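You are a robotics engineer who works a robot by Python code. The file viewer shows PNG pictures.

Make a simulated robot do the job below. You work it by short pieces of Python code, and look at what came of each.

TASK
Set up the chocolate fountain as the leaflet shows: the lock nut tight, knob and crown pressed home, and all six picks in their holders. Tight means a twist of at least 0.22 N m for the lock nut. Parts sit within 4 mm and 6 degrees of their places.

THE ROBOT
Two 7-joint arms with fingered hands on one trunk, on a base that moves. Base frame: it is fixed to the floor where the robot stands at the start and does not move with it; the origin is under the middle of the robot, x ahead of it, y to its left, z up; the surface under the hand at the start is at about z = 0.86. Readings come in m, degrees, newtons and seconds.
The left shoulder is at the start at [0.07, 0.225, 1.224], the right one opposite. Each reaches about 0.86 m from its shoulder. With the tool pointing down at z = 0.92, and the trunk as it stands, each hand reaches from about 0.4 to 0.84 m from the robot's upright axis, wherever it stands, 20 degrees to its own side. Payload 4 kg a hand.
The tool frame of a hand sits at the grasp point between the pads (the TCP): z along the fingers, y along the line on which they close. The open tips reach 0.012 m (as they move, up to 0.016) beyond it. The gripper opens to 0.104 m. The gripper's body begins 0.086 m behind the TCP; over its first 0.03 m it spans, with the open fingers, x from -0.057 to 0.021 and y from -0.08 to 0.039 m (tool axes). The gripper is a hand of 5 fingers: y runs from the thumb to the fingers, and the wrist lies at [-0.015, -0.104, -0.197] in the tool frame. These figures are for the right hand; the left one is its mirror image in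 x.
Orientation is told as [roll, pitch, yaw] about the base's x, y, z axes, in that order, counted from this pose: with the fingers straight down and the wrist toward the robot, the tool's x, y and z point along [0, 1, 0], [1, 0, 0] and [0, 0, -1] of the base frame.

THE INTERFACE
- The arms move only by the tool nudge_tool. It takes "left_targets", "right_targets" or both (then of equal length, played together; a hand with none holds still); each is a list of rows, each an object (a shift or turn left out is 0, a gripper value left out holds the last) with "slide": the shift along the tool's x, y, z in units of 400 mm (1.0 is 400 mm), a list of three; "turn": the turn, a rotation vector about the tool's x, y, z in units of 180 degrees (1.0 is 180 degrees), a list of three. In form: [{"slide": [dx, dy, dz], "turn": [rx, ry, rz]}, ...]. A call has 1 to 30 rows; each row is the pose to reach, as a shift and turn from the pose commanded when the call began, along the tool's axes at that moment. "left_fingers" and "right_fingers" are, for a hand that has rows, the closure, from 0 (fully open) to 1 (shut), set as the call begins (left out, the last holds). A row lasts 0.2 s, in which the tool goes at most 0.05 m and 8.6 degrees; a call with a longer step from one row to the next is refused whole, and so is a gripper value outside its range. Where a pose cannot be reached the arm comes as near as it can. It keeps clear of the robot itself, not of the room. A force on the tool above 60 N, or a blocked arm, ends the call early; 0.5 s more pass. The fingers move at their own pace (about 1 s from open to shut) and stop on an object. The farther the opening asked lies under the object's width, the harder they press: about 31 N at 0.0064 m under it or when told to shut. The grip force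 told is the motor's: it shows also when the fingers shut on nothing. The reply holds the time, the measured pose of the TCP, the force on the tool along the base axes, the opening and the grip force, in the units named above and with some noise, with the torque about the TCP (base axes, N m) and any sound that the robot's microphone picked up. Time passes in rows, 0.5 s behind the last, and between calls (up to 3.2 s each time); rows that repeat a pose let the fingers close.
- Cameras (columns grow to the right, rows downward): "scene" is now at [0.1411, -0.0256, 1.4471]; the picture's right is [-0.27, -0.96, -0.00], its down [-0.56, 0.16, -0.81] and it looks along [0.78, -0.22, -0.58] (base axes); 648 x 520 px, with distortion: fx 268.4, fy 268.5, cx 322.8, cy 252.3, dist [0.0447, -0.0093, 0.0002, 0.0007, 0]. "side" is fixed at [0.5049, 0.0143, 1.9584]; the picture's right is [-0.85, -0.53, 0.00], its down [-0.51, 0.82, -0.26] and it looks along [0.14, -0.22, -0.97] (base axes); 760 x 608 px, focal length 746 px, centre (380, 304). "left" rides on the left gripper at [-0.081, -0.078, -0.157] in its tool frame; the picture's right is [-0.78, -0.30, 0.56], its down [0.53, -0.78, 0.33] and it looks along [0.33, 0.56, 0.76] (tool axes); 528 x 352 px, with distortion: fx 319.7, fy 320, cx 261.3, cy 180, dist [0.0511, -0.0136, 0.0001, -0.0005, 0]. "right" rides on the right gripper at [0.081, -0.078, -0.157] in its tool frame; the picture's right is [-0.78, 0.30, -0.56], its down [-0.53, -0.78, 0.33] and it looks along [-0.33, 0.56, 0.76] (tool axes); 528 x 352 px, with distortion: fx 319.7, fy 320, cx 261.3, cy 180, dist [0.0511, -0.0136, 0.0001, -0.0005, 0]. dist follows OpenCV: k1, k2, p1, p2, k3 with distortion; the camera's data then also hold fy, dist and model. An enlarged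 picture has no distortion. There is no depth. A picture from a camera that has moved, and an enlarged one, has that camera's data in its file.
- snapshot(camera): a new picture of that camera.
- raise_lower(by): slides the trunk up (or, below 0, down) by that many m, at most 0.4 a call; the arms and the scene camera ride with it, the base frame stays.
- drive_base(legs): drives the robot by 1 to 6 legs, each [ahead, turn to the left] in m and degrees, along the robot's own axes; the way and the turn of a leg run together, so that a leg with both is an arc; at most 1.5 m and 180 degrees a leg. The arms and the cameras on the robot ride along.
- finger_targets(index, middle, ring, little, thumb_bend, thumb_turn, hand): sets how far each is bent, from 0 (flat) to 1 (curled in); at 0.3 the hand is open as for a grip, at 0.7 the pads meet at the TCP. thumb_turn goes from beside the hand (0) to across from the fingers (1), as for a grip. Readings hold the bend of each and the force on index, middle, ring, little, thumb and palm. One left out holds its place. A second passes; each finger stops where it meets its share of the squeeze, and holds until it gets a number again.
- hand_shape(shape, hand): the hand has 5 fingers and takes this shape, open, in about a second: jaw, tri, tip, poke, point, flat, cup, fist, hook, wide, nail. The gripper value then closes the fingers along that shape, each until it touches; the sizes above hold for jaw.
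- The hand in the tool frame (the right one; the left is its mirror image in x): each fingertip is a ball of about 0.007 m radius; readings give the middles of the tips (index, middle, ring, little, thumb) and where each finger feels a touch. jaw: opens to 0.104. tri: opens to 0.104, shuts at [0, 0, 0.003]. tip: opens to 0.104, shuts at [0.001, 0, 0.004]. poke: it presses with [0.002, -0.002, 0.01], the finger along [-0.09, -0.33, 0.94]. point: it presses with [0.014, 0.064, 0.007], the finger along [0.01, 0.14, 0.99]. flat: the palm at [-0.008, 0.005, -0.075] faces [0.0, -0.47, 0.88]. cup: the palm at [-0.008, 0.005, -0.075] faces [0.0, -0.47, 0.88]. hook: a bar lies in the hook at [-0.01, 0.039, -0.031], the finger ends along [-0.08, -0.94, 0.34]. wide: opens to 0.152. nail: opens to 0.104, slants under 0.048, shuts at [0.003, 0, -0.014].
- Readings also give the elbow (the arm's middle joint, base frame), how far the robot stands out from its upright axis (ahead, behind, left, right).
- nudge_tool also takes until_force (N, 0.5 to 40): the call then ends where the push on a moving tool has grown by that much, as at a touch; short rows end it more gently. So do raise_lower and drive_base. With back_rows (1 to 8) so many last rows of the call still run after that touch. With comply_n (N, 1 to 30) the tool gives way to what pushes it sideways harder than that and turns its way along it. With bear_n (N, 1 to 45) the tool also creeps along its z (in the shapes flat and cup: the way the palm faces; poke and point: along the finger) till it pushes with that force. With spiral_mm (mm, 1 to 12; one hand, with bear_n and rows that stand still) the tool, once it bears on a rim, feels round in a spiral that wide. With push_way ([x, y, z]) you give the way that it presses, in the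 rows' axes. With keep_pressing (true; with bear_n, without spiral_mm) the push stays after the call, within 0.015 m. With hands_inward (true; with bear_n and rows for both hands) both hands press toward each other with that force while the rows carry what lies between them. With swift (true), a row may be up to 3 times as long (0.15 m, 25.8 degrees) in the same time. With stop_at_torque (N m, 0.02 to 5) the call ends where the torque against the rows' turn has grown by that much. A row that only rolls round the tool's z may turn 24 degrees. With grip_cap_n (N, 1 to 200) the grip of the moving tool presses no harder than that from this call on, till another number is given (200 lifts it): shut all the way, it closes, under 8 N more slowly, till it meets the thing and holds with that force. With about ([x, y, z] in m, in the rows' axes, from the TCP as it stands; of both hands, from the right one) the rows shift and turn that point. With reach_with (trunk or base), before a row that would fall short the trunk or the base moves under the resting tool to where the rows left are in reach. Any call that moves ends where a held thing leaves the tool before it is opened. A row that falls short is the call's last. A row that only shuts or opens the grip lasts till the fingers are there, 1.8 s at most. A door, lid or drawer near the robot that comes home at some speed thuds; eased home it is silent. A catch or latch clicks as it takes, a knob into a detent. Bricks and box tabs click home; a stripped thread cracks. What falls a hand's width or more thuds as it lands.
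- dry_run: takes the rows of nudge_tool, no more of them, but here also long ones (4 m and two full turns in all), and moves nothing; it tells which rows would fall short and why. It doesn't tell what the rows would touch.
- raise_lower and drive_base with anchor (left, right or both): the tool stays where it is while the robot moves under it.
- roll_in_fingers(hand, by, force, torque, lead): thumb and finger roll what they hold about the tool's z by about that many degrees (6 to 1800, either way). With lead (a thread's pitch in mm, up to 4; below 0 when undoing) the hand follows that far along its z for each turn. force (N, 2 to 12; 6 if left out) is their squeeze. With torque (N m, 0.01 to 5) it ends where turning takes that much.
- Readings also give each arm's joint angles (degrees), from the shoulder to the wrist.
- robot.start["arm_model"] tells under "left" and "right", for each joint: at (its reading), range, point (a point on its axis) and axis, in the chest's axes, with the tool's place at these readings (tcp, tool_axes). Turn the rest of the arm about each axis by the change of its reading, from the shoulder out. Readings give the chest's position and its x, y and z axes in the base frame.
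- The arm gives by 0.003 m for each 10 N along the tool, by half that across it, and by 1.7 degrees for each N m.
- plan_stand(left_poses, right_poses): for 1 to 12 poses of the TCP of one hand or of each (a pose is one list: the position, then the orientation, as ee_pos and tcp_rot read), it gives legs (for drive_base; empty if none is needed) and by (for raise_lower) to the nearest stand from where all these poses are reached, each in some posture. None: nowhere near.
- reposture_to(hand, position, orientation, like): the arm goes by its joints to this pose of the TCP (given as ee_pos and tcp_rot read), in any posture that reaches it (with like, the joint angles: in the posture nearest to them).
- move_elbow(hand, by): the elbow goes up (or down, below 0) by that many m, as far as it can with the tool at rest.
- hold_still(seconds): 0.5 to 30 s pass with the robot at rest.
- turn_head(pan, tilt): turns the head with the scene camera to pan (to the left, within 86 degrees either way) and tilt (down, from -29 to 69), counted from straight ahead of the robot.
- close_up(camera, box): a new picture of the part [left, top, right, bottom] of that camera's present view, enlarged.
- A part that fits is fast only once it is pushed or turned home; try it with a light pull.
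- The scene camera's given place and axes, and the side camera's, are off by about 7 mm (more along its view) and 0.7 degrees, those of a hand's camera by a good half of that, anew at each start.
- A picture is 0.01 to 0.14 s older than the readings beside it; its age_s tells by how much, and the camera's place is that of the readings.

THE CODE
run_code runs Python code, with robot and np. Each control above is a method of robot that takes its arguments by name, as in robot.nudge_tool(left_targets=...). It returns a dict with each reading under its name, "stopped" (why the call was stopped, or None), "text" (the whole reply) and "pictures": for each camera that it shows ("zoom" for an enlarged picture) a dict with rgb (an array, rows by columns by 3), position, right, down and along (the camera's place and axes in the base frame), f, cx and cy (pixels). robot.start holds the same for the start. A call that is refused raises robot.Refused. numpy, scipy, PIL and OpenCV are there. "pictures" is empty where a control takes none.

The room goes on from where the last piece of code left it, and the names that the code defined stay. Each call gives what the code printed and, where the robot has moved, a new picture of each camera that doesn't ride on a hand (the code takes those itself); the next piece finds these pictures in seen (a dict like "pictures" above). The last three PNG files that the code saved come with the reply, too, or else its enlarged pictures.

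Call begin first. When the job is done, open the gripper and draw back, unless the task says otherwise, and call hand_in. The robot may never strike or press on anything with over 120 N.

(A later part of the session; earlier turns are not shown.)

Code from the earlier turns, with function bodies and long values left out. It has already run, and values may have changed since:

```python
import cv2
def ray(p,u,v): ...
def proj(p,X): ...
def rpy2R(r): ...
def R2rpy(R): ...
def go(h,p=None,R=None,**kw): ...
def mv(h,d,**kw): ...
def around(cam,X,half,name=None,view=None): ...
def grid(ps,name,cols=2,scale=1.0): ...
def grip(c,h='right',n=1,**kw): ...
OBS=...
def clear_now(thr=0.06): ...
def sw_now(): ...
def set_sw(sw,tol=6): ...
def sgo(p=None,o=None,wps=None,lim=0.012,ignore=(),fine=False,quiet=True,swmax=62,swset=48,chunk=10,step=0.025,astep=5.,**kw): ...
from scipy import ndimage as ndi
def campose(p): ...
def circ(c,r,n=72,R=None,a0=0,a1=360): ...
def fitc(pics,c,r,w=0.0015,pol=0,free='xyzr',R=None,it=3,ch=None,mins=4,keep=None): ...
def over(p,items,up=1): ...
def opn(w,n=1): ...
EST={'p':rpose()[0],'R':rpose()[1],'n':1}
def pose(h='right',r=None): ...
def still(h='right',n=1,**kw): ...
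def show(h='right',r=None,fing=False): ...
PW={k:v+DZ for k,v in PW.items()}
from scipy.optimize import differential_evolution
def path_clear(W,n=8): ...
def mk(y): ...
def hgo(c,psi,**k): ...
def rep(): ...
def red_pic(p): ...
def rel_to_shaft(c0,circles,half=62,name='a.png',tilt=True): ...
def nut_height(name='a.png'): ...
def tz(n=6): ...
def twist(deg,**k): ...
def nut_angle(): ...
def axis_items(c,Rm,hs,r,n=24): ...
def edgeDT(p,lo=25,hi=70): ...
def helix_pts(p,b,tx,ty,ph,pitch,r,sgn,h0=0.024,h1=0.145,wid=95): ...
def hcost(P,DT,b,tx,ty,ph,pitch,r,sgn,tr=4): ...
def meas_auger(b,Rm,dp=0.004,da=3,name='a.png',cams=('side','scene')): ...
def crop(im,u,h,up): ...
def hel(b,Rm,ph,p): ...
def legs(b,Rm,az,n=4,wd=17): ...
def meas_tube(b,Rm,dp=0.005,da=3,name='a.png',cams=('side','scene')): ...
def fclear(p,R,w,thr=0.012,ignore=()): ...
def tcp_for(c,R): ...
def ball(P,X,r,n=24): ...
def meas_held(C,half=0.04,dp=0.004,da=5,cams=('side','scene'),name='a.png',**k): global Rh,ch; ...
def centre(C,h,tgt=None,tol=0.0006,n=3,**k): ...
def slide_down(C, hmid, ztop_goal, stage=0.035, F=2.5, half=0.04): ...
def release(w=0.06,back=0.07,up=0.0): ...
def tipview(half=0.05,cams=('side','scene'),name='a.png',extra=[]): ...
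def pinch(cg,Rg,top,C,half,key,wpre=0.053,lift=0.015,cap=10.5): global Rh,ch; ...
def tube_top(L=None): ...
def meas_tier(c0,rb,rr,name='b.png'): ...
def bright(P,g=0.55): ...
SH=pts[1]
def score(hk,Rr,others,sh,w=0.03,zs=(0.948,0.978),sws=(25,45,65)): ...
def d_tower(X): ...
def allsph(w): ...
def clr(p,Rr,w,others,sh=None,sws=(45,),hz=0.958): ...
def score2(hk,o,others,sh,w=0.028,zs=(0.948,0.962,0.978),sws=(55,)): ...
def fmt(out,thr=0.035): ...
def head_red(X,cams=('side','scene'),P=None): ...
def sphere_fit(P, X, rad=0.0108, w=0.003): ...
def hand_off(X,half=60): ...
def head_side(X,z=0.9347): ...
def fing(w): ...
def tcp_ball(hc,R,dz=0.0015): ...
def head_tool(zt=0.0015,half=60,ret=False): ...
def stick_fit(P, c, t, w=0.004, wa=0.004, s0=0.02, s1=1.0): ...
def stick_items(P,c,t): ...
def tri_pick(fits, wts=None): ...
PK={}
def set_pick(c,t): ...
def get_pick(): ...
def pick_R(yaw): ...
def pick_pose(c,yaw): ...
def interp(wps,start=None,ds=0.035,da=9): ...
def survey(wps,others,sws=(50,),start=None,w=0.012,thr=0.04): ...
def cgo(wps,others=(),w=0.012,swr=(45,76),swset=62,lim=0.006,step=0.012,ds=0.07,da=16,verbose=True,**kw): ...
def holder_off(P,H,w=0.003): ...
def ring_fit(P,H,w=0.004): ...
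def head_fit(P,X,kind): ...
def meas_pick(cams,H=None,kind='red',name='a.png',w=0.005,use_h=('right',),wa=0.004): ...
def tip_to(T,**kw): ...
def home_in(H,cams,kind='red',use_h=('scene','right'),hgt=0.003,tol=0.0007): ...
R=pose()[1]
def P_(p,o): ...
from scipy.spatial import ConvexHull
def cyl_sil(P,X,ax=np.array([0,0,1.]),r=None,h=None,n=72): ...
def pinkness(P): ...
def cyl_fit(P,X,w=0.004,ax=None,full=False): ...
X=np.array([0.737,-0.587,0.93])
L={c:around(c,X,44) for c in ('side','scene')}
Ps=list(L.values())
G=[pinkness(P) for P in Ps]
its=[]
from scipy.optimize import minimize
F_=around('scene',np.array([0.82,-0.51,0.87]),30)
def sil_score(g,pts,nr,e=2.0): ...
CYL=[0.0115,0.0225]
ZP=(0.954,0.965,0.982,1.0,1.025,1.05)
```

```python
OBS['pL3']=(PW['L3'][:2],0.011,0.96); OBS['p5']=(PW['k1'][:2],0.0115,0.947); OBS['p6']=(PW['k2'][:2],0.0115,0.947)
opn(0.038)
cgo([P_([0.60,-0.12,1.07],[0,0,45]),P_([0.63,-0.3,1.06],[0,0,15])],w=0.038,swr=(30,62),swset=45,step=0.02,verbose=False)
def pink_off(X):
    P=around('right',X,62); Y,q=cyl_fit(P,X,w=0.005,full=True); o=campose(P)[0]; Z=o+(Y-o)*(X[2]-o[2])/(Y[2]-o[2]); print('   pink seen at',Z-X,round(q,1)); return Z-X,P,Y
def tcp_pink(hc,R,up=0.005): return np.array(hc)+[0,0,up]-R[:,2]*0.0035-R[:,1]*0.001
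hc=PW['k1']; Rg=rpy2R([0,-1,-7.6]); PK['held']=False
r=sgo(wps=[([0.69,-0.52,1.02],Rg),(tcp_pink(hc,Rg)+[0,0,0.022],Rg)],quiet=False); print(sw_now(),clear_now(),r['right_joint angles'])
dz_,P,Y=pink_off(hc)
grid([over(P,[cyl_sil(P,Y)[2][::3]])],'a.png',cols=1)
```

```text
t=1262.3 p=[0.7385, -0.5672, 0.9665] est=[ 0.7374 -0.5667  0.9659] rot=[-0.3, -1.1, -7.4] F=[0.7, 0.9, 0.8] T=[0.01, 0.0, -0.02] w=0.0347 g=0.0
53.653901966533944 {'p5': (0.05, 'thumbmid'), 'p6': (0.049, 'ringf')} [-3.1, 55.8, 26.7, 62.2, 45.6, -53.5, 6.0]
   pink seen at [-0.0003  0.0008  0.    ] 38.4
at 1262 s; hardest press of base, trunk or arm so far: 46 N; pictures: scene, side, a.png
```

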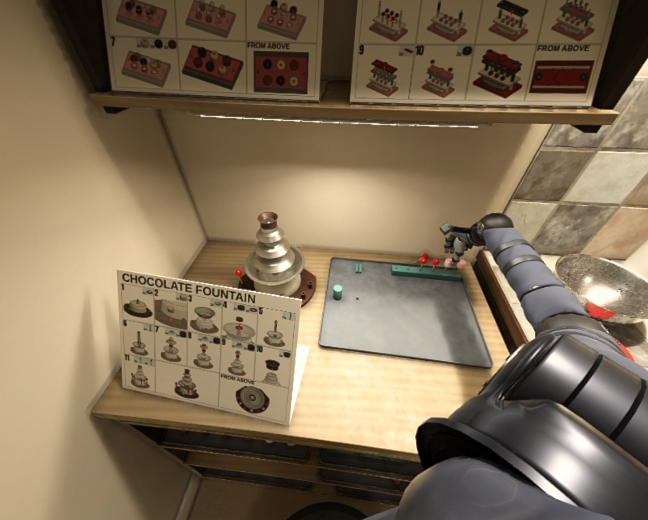

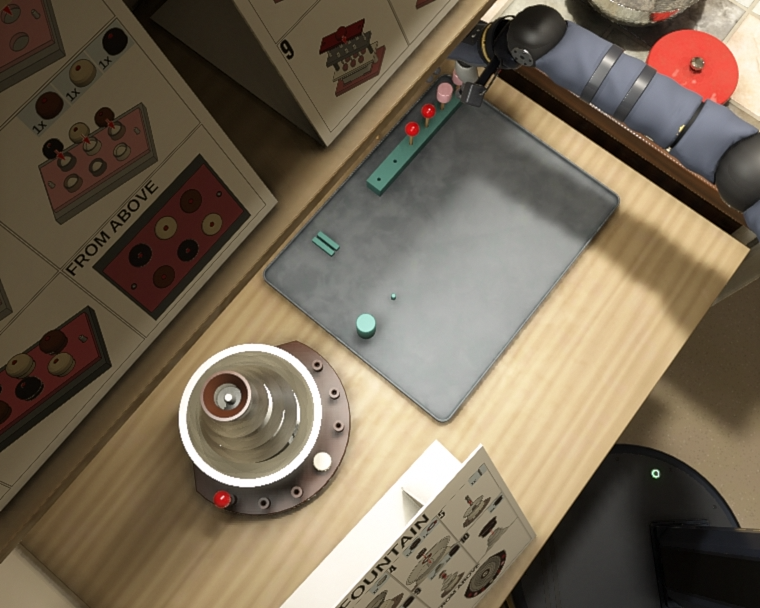

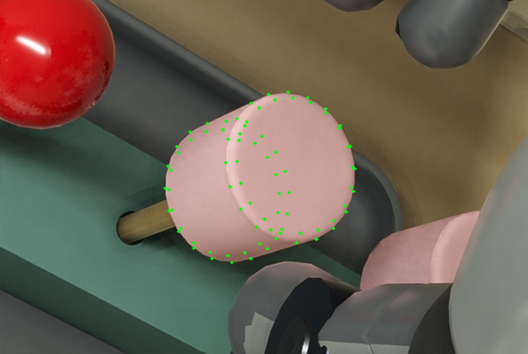

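```python
EST['p']=EST['p']+[0.0008,-0.0006,0]; EST['n']=30
def pink_tool(ret=False):
    p,R=pose(); X=p+R@PK['c']; P=around('right',X,62); Y,q=cyl_fit(P,X,w=0.005,full=True); h=R.T@(Y-p); print('   pink in tool',h.round(4),round(q))
    return (P,h) if ret else h
r=go('right',tcp_pink(hc,Rg,0.003),Rg,step=0.003,until_force=2,quiet=True); show(fing=True)
set_pick(hc,hc-[0,0,0.0698]); LP=0.0698; pink_tool()
opn(0.029); pink_tool()
grip(1.0,n=4,grip_cap_n=2.5); show(fing=True); pink_tool()
still(n=5); show(fing=True); pink_tool()
r=mv('right',[0,0,0.007],step=0.002,quiet=True); show(fing=True); pink_tool()
for i in range(2):
    still(n=12); show(fing=True); P,h=pink_tool(ret=True)
grid([P['rgb']],'a.png',cols=1)
```

```text
t=1264.9 p=[0.7381, -0.5673, 0.9433] est=[ 0.7372 -0.5666  0.9418] rot=[0.3, -1.1, -7.4] F=[0.8, 1.0, -0.3] T=[-0.02, 0.03, 0.0] w=0.0347 g=0.0
   ff [0.0, 0.0, 0.0, 0.0, 0.0, 0.1] tips [[0.0097, 0.0256, 0.0034], [-0.0077, 0.0265, 0.0048], [0.0, -0.0279, 0.0029]]
   pink in tool [-0.0002  0.0016  0.0061] 38
   pink in tool [-0.0001  0.0019  0.006 ] 36
t=1267.3 p=[0.7381, -0.5674, 0.9434] est=[ 0.7372 -0.5666  0.9418] rot=[0.2, -1.2, -7.5] F=[1.0, 0.0, 0.8] T=[-0.02, 0.01, 0.01] w=0.0155 g=2.9
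   ff [1.4, 2.5, 0.1, 0.0, 3.1, 0.0] tips [[0.0083, 0.0142, 0.0042], [-0.0079, 0.0151, 0.0032], [0.0003, -0.0176, 0.003]]
   >> right_mean force: [0.18, -0.16, 0.01] | right_touch: [[0.0055, 0.01, 0.0043], [-0.0057, 0.0107, 0.0047], -, -, [-0.0008, -0.0114, 0.0026]]
   pink in tool [0.     0.0002 0.0069] 24
t=1268.4 p=[0.738, -0.5673, 0.9434] est=[ 0.7372 -0.5666  0.9418] rot=[0.2, -1.0, -7.4] F=[0.7, -0.2, 0.3] T=[-0.01, 0.0, 0.02] w=0.0155 g=2.1
   ff [1.5, 2.4, 0.0, 0.1, 3.1, 0.1] tips [[0.0083, 0.0142, 0.0042], [-0.0079, 0.0151, 0.0032], [0.0003, -0.0176, 0.003]]
   >> right_mean force: [0.26, -0.14, 0.21] | right_touch: [[0.0053, 0.01, 0.0034], [-0.0059, 0.0107, 0.0054], -, -, [-0.0014, -0.0106, 0.003]]
   pink in tool [0.     0.0001 0.0069] 24
t=1269.9 p=[0.7366, -0.5648, 0.9489] est=[ 0.7372 -0.5665  0.9488] rot=[0.2, -1.1, -7.6] F=[0.3, 0.3, -0.2] T=[0.0, 0.02, 0.0] w=0.0154 g=2.0
   ff [1.5, 2.4, 0.0, 0.0, 3.1, 0.0] tips [[0.0083, 0.0142, 0.0042], [-0.0079, 0.0151, 0.0032], [0.0003, -0.0176, 0.003]]
   >> right_touch: [[0.005, 0.0098, 0.0042], [-0.0054, 0.0103, 0.005], -, -, [-0.0014, -0.0112, 0.0038]]
   pink in tool [0.    0.    0.007] 25
t=1272.3 p=[0.7363, -0.5648, 0.9488] est=[ 0.7372 -0.5665  0.9488] rot=[0.2, -1.1, -7.5] F=[0.2, 0.0, 0.4] T=[-0.01, -0.03, -0.01] w=0.0154 g=2.6
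   ff [1.4, 2.6, 0.0, 0.1, 3.1, 0.1] tips [[0.0083, 0.0142, 0.0042], [-0.0079, 0.0151, 0.0032], [0.0003, -0.0176, 0.003]]
   >> right_mean force: [0.24, -0.19, 0.21] | right_touch: [[0.0048, 0.01, 0.0043], [-0.0058, 0.0112, 0.0045], -, -, [-0.0004, -0.011, 0.0029]]
   pink in tool [-0.      0.0001  0.0069] 24
t=1274.8 p=[0.7364, -0.5648, 0.9488] est=[ 0.7372 -0.5665  0.9488] rot=[0.2, -1.1, -7.5] F=[0.3, 0.3, -0.3] T=[-0.06, -0.02, -0.03] w=0.0154 g=2.5
   ff [1.4, 2.4, 0.0, 0.0, 3.1, 0.1] tips [[0.0083, 0.0142, 0.0042], [-0.0079, 0.0151, 0.0032], [0.0003, -0.0176, 0.003]]
   >> right_mean force: [0.27, -0.19, 0.02] | right_touch: [[0.0051, 0.0104, 0.0047], [-0.0059, 0.0112, 0.0051], -, -, [-0.0007, -0.0109, 0.0034]]
   pink in tool [-0.      0.0001  0.007 ] 24
at 1275 s; hardest press of base, trunk or arm so far: 46 N; pictures: scene, side, a.png
```

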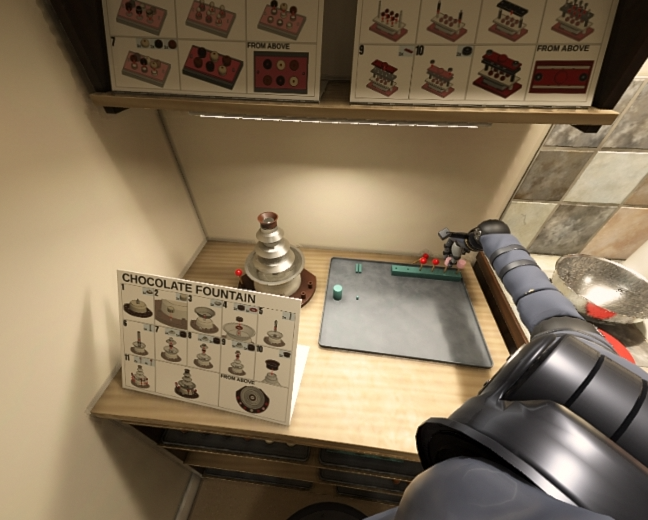

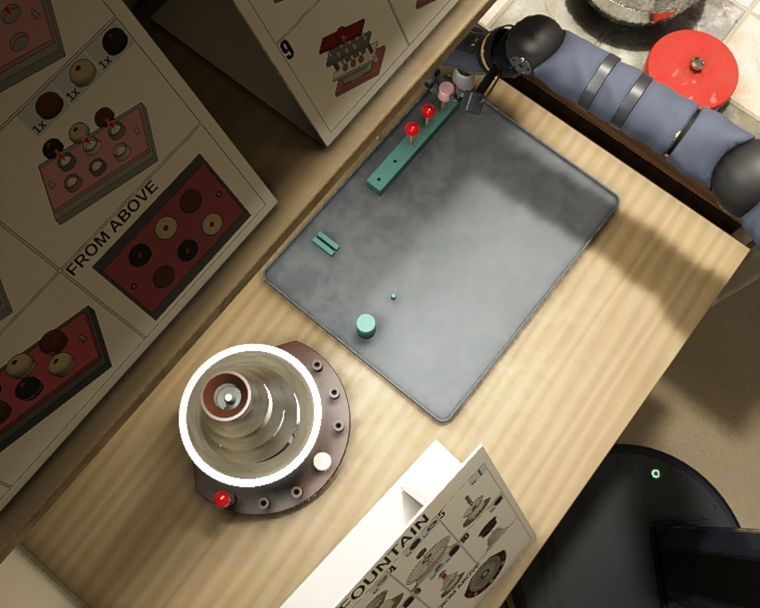

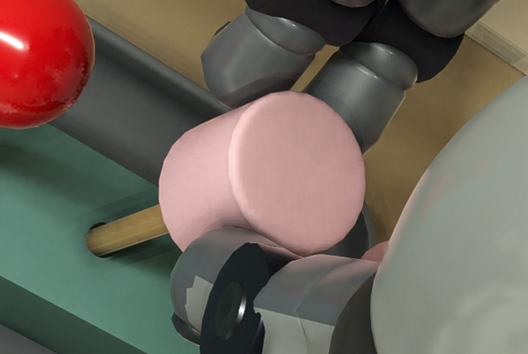

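```python
r=mv('right',[0,0,0.010],step=0.002,quiet=True); still(n=5); h1=pink_tool(); assert np.linalg.norm(h1-h)<0.001
r=mv('right',[0,0,0.014],step=0.002,quiet=True); still(n=5); h1=pink_tool(); show(fing=True); assert np.linalg.norm(h1-h)<0.0012
OBS.pop('p5'); PK['held']=True; PK['c']=h1.copy()
r=mv('right',[-0.05,0.01,0.0],step=0.006,quiet=True)
r=sgo([0.66,-0.42,0.975],None,step=0.01); show(fing=True); PK.pop('bias',None)
c,t=meas_pick(('side','scene','right'),None,'pink'); print(PK)
```

```text
pink in tool [0.    0.    0.007] 24
   pink in tool [ 0.0001 -0.      0.0071] 23
t=1280.8 p=[0.7378, -0.5661, 0.9745] est=[ 0.7371 -0.5665  0.9729] rot=[0.2, -1.1, -7.5] F=[0.0, -0.7, 0.6] T=[0.0, 0.01, 0.0] w=0.0154 g=2.5
   ff [1.4, 2.2, 0.0, 0.0, 3.2, 0.0] tips [[0.0083, 0.0142, 0.0042], [-0.0085, 0.0145, 0.0046], [0.0003, -0.0176, 0.003]]
   >> right_mean force: [0.21, -0.01, 0.01] | right_touch: [[0.006, 0.0088, 0.0039], [-0.006, 0.0108, 0.0049], -, -, [-0.0007, -0.0109, 0.0033]]
t=1287.8 p=[0.6595, -0.4195, 0.9754] est=[ 0.6599 -0.4199  0.9751] rot=[0.2, -1.1, -7.5] F=[-0.2, 0.1, 0.1] T=[-0.01, 0.05, -0.01] w=0.0154 g=1.8
   ff [1.4, 2.2, 0.1, 0.1, 3.1, 0.1] tips [[0.0083, 0.0142, 0.0042], [-0.0085, 0.0145, 0.0046], [0.0003, -0.0176, 0.003]]
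   >> right_touch: [[0.0064, 0.0092, 0.0041], [-0.0056, 0.0115, 0.0044], -, -, [-0.0007, -0.0113, 0.0027]]
   side q=63 dtip=[-0.0014  0.0029 -0.0014]
   scene q=76 dtip=[-0.0004  0.0025 -0.0014]
   right q=69 dtip=[-0.0002  0.0022 -0.0009]
   pick head [ 0.6593 -0.4193  0.9691] tip [ 0.6598 -0.4169  0.8989] tilt [-0.4 -2. ] res 0.44 len 0.0703 
{'c': array([ 0.0005, -0.0007,  0.006 ]), 't': array([ 0.0028, -0.0019,  0.0762]), 'held': True}
at 1288 s; hardest press of base, trunk or arm so far: 46 N; pictures: scene, side, a.png
```

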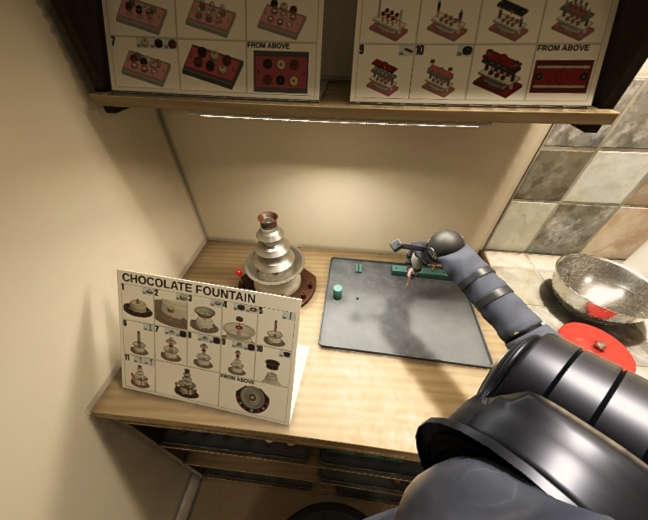

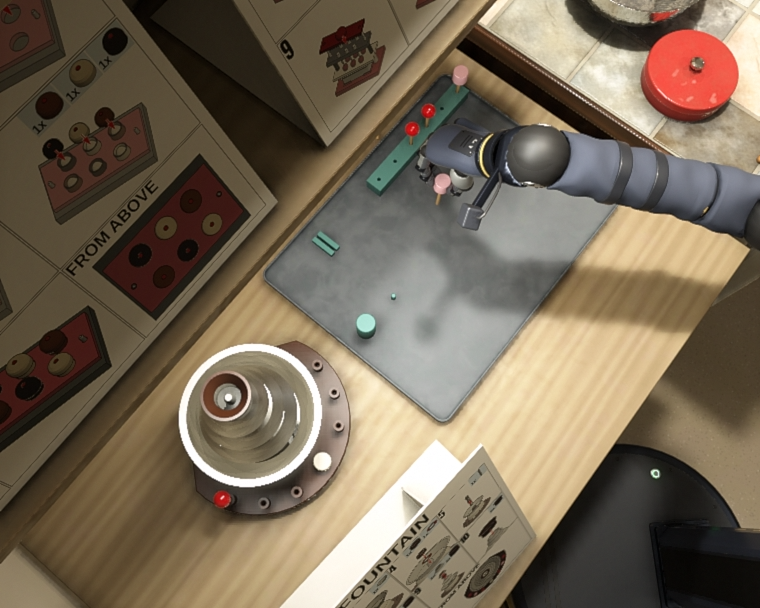

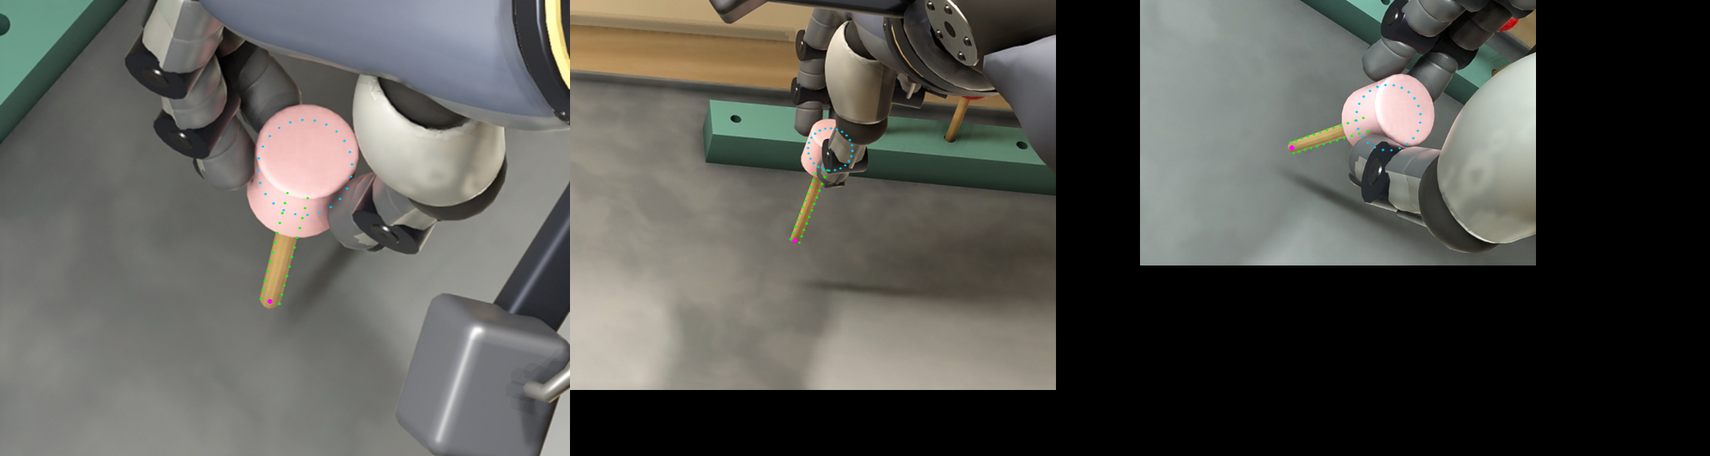

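```python
H=PW['L2']; print(R2rpy(pick_R(56)))
o=R2rpy(pick_R(56)); 
for y in (52,56,60): print(y,fmt(score2('L2',[o[0],o[1],y],['L3'],SH,w=0.027,zs=(0.952,0.965,0.982,1.0,1.025,1.05),sws=(68,))[1]))
WP=[pick_pose([0.65,-0.36,1.03],5),pick_pose([0.615,-0.2,1.06],35),pick_pose([0.585,-0.07,1.065],55),pick_pose([0.585,0.03,1.06],58),pick_pose([H[0]-0.008,H[1]+0.004,1.05],58)]
cgo(WP,others=('L3',),w=0.016,verbose=False); print(sw_now(),fmt(clr(*pose(),0.016,['L3'],SH,(sw_now(),)),0.05)); show(fing=True)
c0,t0=get_pick()
L={c:around(c,(t0+H)/2,h_) for c,h_ in (('side',44),('scene',44),('right',110))}
grid([over(v,stick_items(v,c0,t0)+[circ(H,0.0075,n=20)]) for v in L.values()],'a.png',cols=3,scale=0.75)
```

```text
[-1.9011 -0.9526 56.    ]
52 {'leaf': (0.0055, 'camera'), 'tow': (0.0117, 'kn3/t2'), 'L3': (0.0045, 'mDIP')}
56 {'leaf': (0.0085, 'camera'), 'tow': (0.007, 'tIP/bowl'), 'L3': (0.005, 'mDIP')}
60 {'leaf': (0.0122, 'camera'), 'tow': (0.0049, 'tIP/bowl'), 'L3': (0.0058, 'mDIP')}
48.66287925541515 {'tow': (0.0371, 'palm2/cr')}
t=1306.9 p=[0.6307, 0.0955, 1.0556] est=[0.6302 0.0955 1.0559] rot=[-2.2, -1.0, 58.2] F=[0.3, -0.2, 0.5] T=[0.03, 0.02, -0.01] w=0.0152 g=2.4
   ff [1.4, 2.2, 0.1, 0.0, 3.1, 0.0] tips [[0.0083, 0.0142, 0.0042], [-0.0085, 0.0145, 0.0046], [0.0003, -0.0176, 0.003]]
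   >> right_touch: [[0.0055, 0.0102, 0.0041], [-0.0052, 0.0111, 0.0047], -, -, [-0.0018, -0.0114, 0.0029]]
at 1307 s; hardest press of base, trunk or arm so far: 46 N; pictures: scene, side, a.png
```

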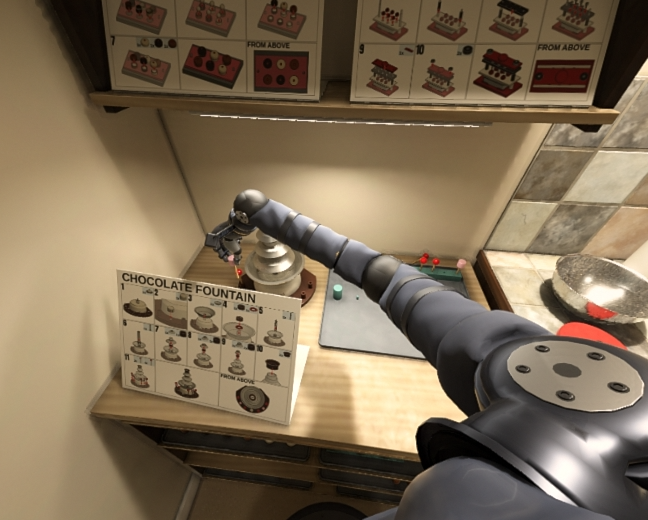

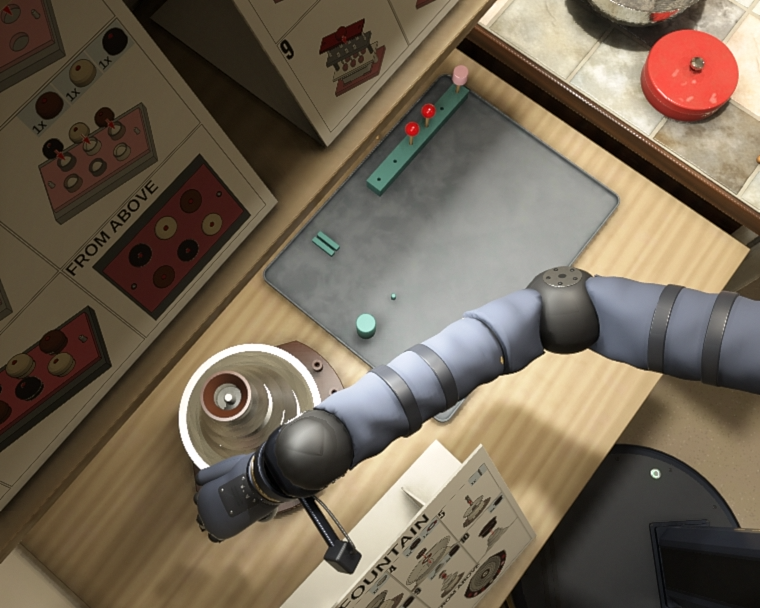

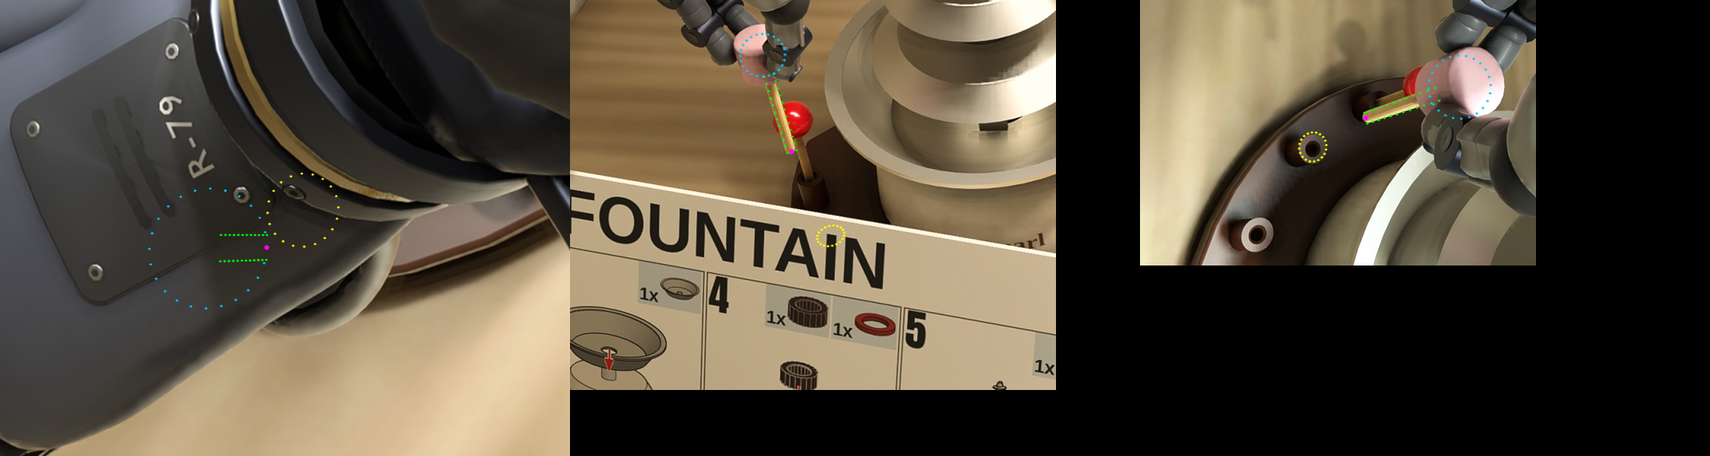

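```python
def tip_pose(T,R): return (np.array(T)-R@PK['t'],R)
Rl=rpy2R([-1,-1.3,57]); OT=('L3',)
cgo([tip_pose(H+[0,0,0.05],Rl)],others=OT,w=0.016,swr=(60,78),swset=68,step=0.005,ds=0.03)
c,t=meas_pick(('scene','right'),H,'pink',w=0.003,wa=0.003); print(PK)
cgo([tip_pose(H+[0,0,0.025],Rl)],others=OT,w=0.016,swr=(60,78),swset=68,step=0.004,ds=0.03,until_force=2.5)
c,t=meas_pick(('right',),H,'pink',w=0.003,wa=0.003,name='b.png'); print(PK)
```

```text
[0.635 0.093 1.041] 70 [1.5, 2.1] 3.1 {'tow': (0.0278, 'palm2/cr')}
[0.639 0.09  1.027] 70 [1.3, 2.1] 3.1 {'tow': (0.0221, 'palm2/cr')}
   scene q=77 dtip=[-0.0012  0.0007 -0.0008]
   right q=73 dtip=[-0.0002  0.0003 -0.0001] holder [ 0.0011 -0.0007  0.    ] q=0.85
   pick head [0.639  0.0915 1.0182] tip [0.6374 0.0923 0.9486] tilt [ 1.3 -0.6] res 0.34 len 0.0697 tip-holder [-0.0002  0.0011  0.048 ]
{'c': array([0.0007, 0.0007, 0.0086]), 't': array([ 0.0037, -0.0011,  0.0782]), 'held': True, 'bias': array([-0.001 ,  0.0007, -0.0003])}
[0.639 0.089 1.004] 70 [1.5, 2.1] 3.1 {'leaf': (0.035, 'camera'), 'tow': (0.0174, 'palm2/t3'), 'L3': (0.039, 'mtip')}
   right q=74 dtip=[ 0.0008 -0.0007  0.0003] holder [ 0.0009 -0.0006  0.    ] q=0.75
   pick head [0.6391 0.0906 0.9953] tip [0.6374 0.091  0.9255] tilt [ 1.5 -0.3] res 0 len 0.0698 tip-holder [-0.0002 -0.0001  0.0249]
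{'c': array([0.0008, 0.0011, 0.0084]), 't': array([ 0.0036, -0.0012,  0.0781]), 'held': True, 'bias': array([-0.0008,  0.0006, -0.0003])}
at 1312 s; hardest press of base, trunk or arm so far: 46 N; pictures: scene, side, a.png, b.png
```

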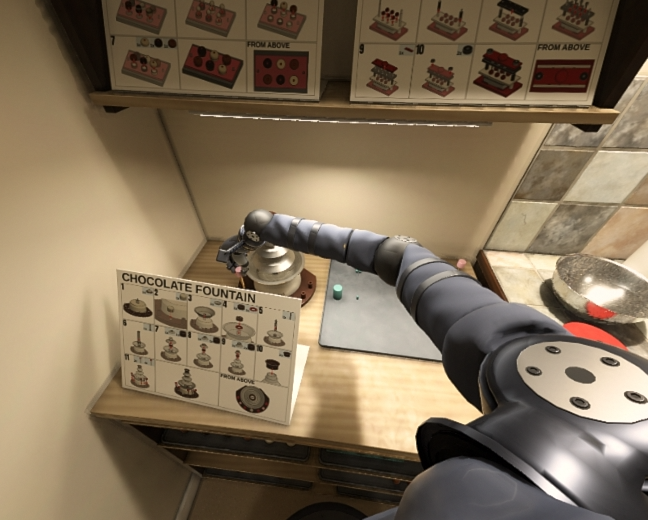

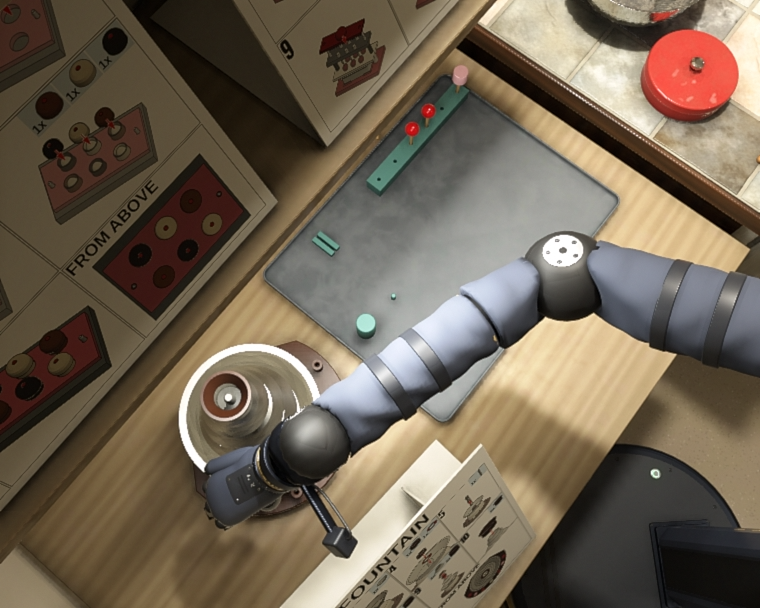

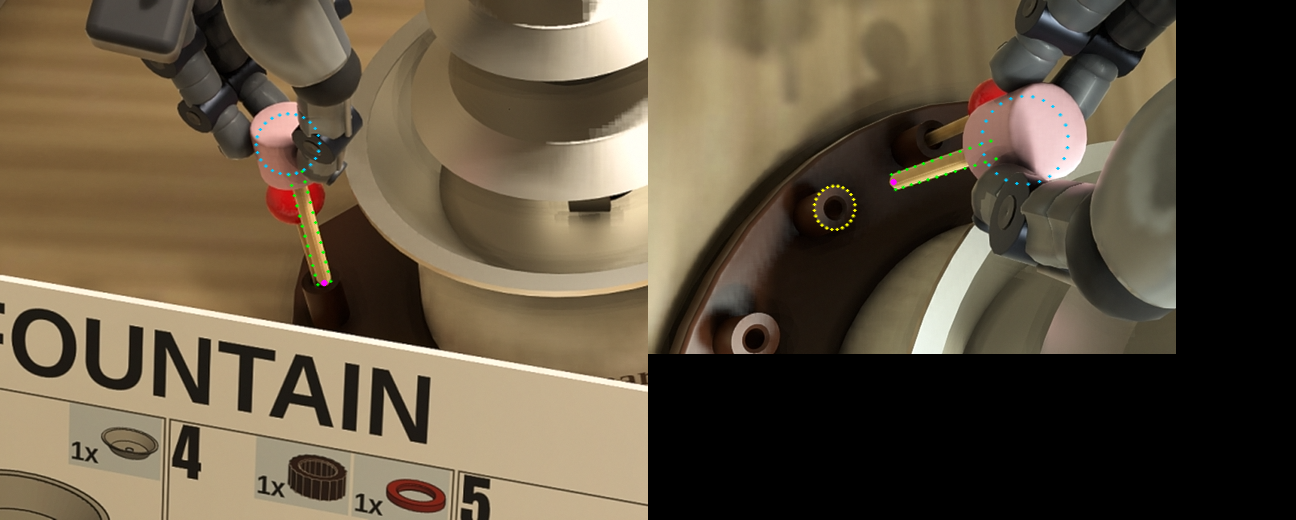

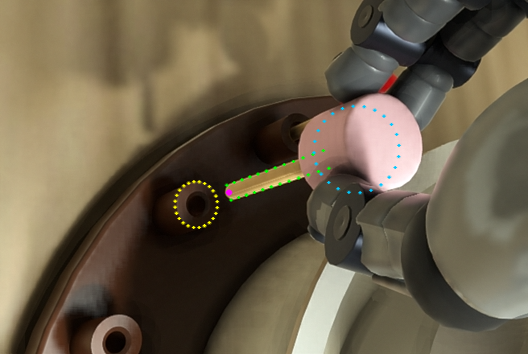

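```python
cgo([tip_pose(H+[0,0,0.006],pose()[1])],others=OT,w=0.016,swr=(60,78),swset=68,step=0.003,ds=0.03,until_force=2.5)
c,t=meas_pick(('right',),H,'pink',w=0.003,wa=0.003,name=None)
ok=home_in(H,('right',),'pink',use_h=('right',))
print(fmt(clr(*pose(),0.016,OT,SH,(sw_now(),)),0.03))
if ok:
    r=mv('right',[0,0,-0.008],step=0.0015,until_force=2); show(fing=True); pink_tool()
    c0,t0=get_pick(); L={c:around(c,(c0+t0)/2,h_) for c,h_ in (('scene',40),('right',105))}
    grid([over(v,stick_items(v,c0,t0)) for v in L.values()],'b.png')
```

```text
[0.639 0.089 0.985] 70 [1.4, 2.1] 3.1 {'leaf': (0.0222, 'camera'), 'tow': (0.0094, 'palm2/t3'), 'L3': (0.0226, 'mtip')}
   right q=74 dtip=[ 0.001  -0.0007  0.0004] holder [-0.     -0.0011  0.    ] q=0.64
   pick head [0.6396 0.0915 0.9765] tip [0.6387 0.0915 0.9067] tilt [ 0.7 -0. ] res 0 len 0.0698 tip-holder [0.0011 0.0004 0.0061]
   right q=72 dtip=[ 0.0002 -0.0008 -0.    ] holder [ 0.001  -0.0018  0.    ] q=0.47
   pick head [0.6377 0.0921 0.9731] tip [0.6369 0.0923 0.9033] tilt [ 0.6 -0.2] res 0 len 0.0698 tip-holder [-0.0007  0.0012  0.0027]
   right q=73 dtip=[ 0.0011 -0.0019  0.0003] holder [ 0.0006 -0.0004  0.    ] q=0.46
   pick head [0.6389 0.0892 0.9736] tip [0.6381 0.0896 0.9038] tilt [ 0.7 -0.3] res 0 len 0.0698 tip-holder [ 0.0005 -0.0015  0.0032]
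   right q=73 dtip=[ 0.0001 -0.0003  0.    ] holder [ 0.001  -0.0014  0.    ] q=0.46
   pick head [0.6378 0.092  0.9731] tip [0.6368 0.0924 0.9033] tilt [ 0.9 -0.3] res 0 len 0.0698 tip-holder [-0.0008  0.0013  0.0027]
   right q=74 dtip=[ 0.0012 -0.0017  0.0004] holder [ 0.0005 -0.0015  0.    ] q=0.48
   pick head [0.639  0.0911 0.9736] tip [0.6383 0.0912 0.9039] tilt [ 0.6 -0. ] res 0 len 0.0698 tip-holder [0.0007 0.0001 0.0032]
{'leaf': (0.0209, 'camera'), 'tow': (0.0085, 'palm2/t3'), 'L3': (0.021, 'mtip')}
at 1317 s; hardest press of base, trunk or arm so far: 46 N; pictures: scene, side, a.png
```

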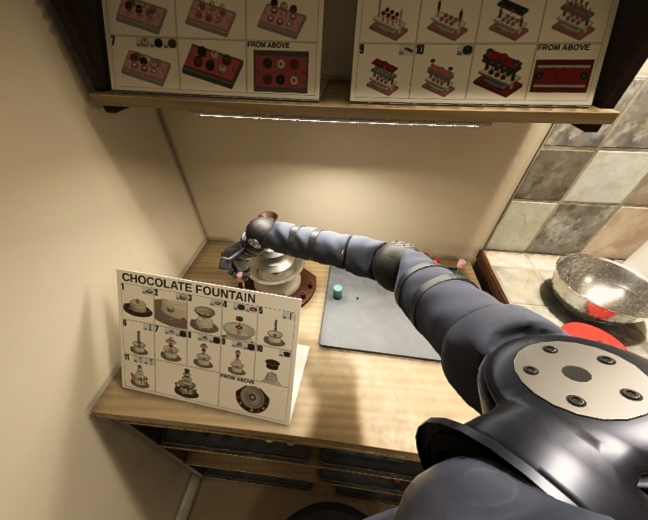

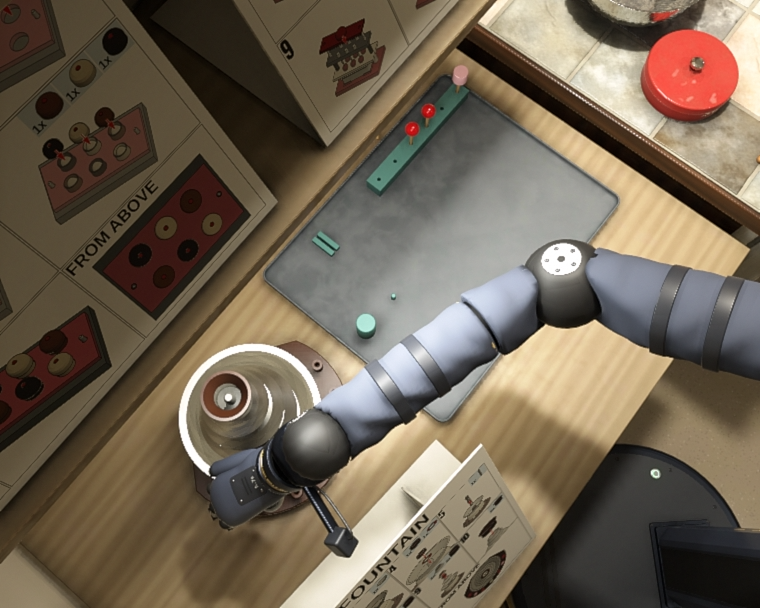

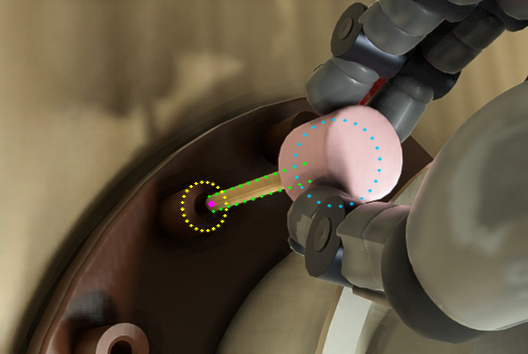

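```python
import inspect
r=mv('right',[-0.0003,0,-0.008],step=0.0015,until_force=2); show(fing=True)
c,t=get_pick(); print(c,t,t-H)
c,t=meas_pick(('right','side'),H,'pink',use_h=('right',),w=0.003,wa=0.003)
```

```text
t=1318.4 p=[0.6379, 0.0893, 0.9742] est=[0.6385 0.0886 0.9739] rot=[-0.8, -1.3, 56.8] F=[0.5, 0.6, 0.4] T=[0.01, 0.01, 0.0] w=0.0152 g=2.7
   >> right_touch: [[0.0056, 0.0107, 0.0041], [-0.0052, 0.0111, 0.0053], -, -, [-0.0012, -0.0108, 0.0032]]
t=1318.4 p=[0.6379, 0.0893, 0.9742] est=[0.6385 0.0886 0.9739] rot=[-0.8, -1.3, 56.8] F=[0.5, 0.6, 0.4] T=[0.01, 0.01, 0.0] w=0.0152 g=2.7
   ff [1.4, 2.1, 0.1, 0.0, 3.1, 0.0] tips [[0.0083, 0.0142, 0.0042], [-0.0085, 0.0145, 0.0046], [0.0003, -0.0176, 0.003]]
   >> right_touch: [[0.0056, 0.0107, 0.0041], [-0.0052, 0.0111, 0.0053], -, -, [-0.0012, -0.0108, 0.0032]]
[0.6386 0.0912 0.9657] [0.6379 0.0913 0.8959] [ 0.0003  0.0002 -0.0047]
   right q=63 dtip=[ 0.003  -0.0014  0.0014] holder [ 0.0008 -0.0009  0.    ] q=0.36
   side q=0 dtip=[-0.002   0.0017 -0.0001]
   pick head [0.6383 0.0905 0.9654] tip [0.641  0.0909 0.8956] tilt [-2.2 -0.3] res 0 len 0.0698 tip-holder [ 0.0034 -0.0002 -0.005 ]
at 1318 s; hardest press of base, trunk or arm so far: 46 N; pictures: scene, side, a.png
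```

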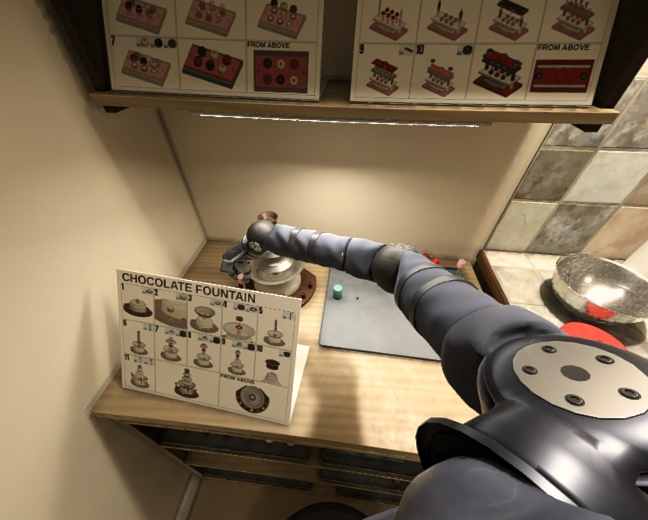

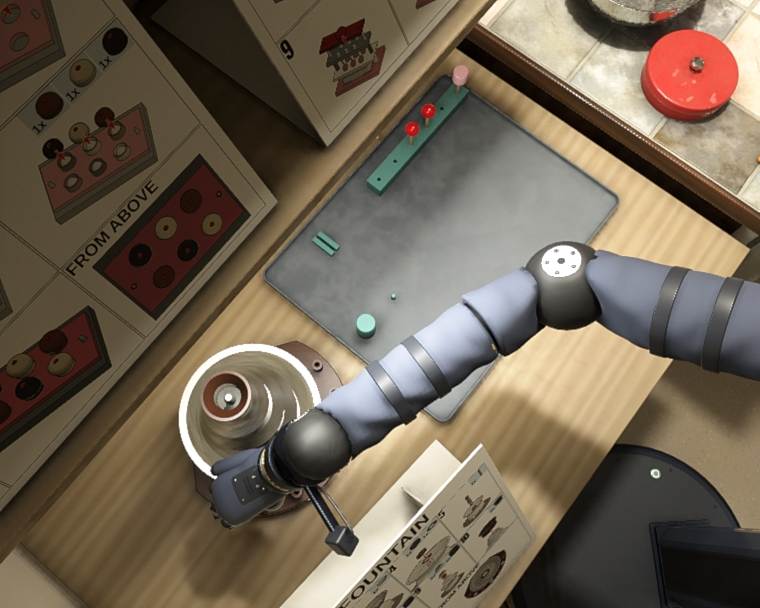

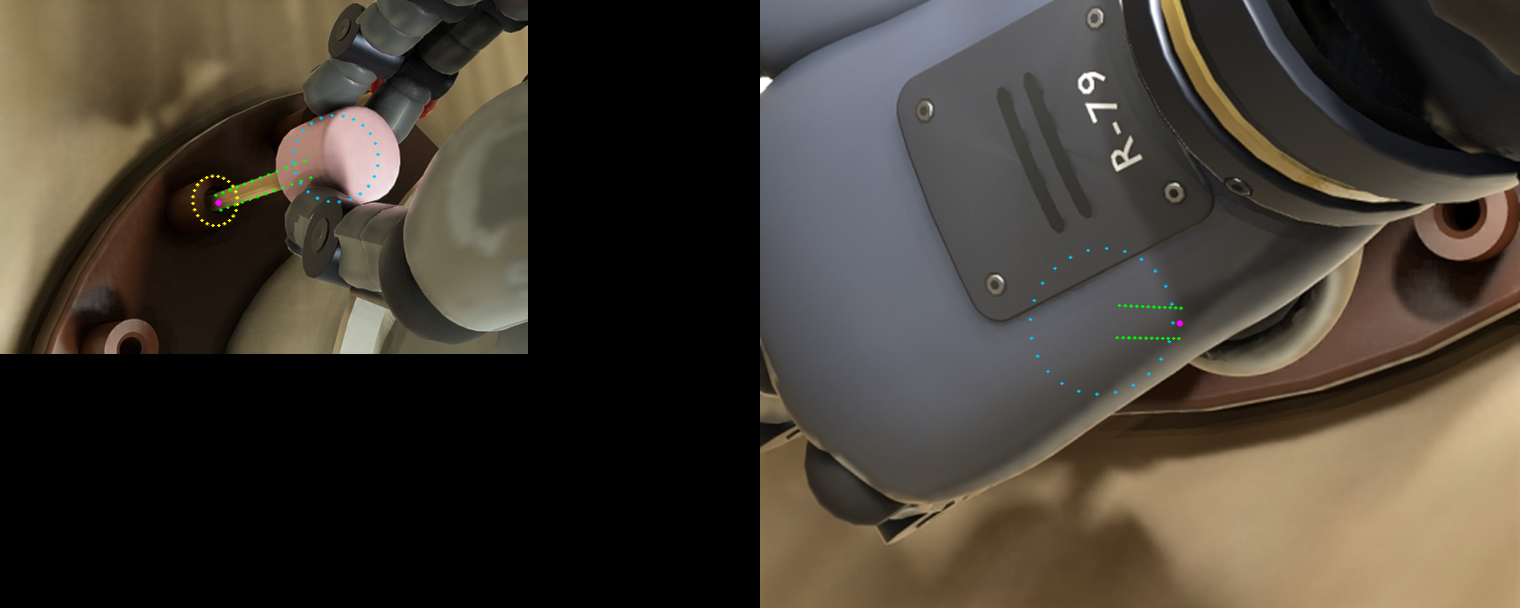

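```python
PK['c']=np.array([0.0015,0.0021,0.0083]); PK['t']=np.array([0.0032,0.0002,0.078])
P=around('right',H+[0,0,0.005],45,name='a.png'); print(get_pick())
```

```text
(array([0.6386, 0.0912, 0.9656]), array([0.6379, 0.0913, 0.8959]))
at 1318 s; hardest press of base, trunk or arm so far: 46 N; pictures: a.png
```

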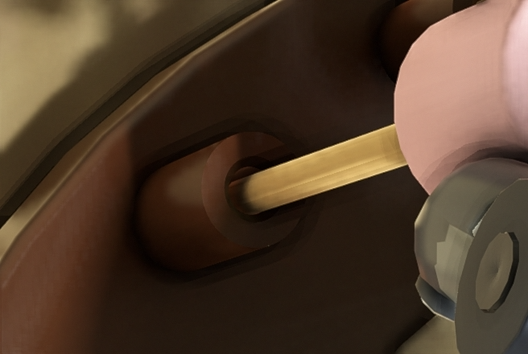

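```python
cgo([tip_to(H-[0,0,0.016])],others=OT,w=0.016,swr=(60,78),swset=68,step=0.002,ds=0.03,until_force=2,lim=0.003)
show()
for i in range(4):
    r=mv('right',[0,0,-0.002],step=0.001,until_force=2,quiet=True); r=still(n=4); 
    print(get_pick()[1]-H, r['right_wrist_force'], r['right_finger forces'], fmt(clr(*pose(),0.016,OT,SH,(sw_now(),)),0.02))
    if r['right_wrist_force'][2]>0.6: break
show(fing=True)
P=around('right',H+[0,0,0.025],105,name='a.png')
```

```text
[0.638 0.088 0.963] 70 [1.5, 2.2] 3.2 {'leaf': (0.0134, 'camera'), 'tow': (0.0064, 'tIP/bowl'), 'L3': (0.0131, 'mDIP')}
t=1320.3 p=[0.6383, 0.0883, 0.9631] est=[0.6382 0.0884 0.9627] rot=[-0.8, -1.2, 56.8] F=[0.3, 0.0, 0.8] T=[-0.02, -0.01, 0.02] w=0.0152 g=1.9
   >> right_touch: [[0.0058, 0.0099, 0.0041], [-0.0061, 0.0108, 0.0051], -, -, [-0.0014, -0.0108, 0.003]]
[-0.      0.0001 -0.0178] [0.8, 0.4, -0.3] [1.3, 2.1, 0.0, 0.1, 3.0, 0.0] {'leaf': (0.0132, 'camera'), 'tow': (0.0056, 'tIP/bowl'), 'L3': (0.0118, 'mDIP')}
[-0.      0.     -0.0197] [0.3, 0.9, 0.5] [1.5, 2.1, 0.0, 0.0, 3.1, 0.0] {'leaf': (0.0131, 'camera'), 'tow': (0.0049, 'tIP/bowl'), 'L3': (0.0106, 'mDIP')}
[-0.      0.0002 -0.0215] [-0.2, 0.0, 2.8] [1.6, 2.4, 0.1, 0.0, 3.4, 0.1] {'leaf': (0.013, 'camera'), 'tow': (0.0047, 'tIP/bowl'), 'L3': (0.0096, 'mDIP')}
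t=1325.8 p=[0.6378, 0.0895, 0.9581] est=[0.6382 0.0886 0.9571] rot=[-0.8, -1.3, 56.8] F=[-0.2, 0.0, 2.8] T=[-0.03, -0.02, 0.01] w=0.0152 g=2.8
   ff [1.6, 2.4, 0.1, 0.0, 3.4, 0.1] tips [[0.0083, 0.0142, 0.0042], [-0.0085, 0.0145, 0.0046], [0.0003, -0.0176, 0.003]]
   >> right_mean force: [0.02, -0.19, 2.09] | right_touch: [[0.0059, 0.0104, 0.0038], [-0.0063, 0.0112, 0.0053], -, -, [-0.0008, -0.0109, 0.0022]]
at 1326 s; hardest press of base, trunk or arm so far: 46 N; pictures: scene, side, a.png
```

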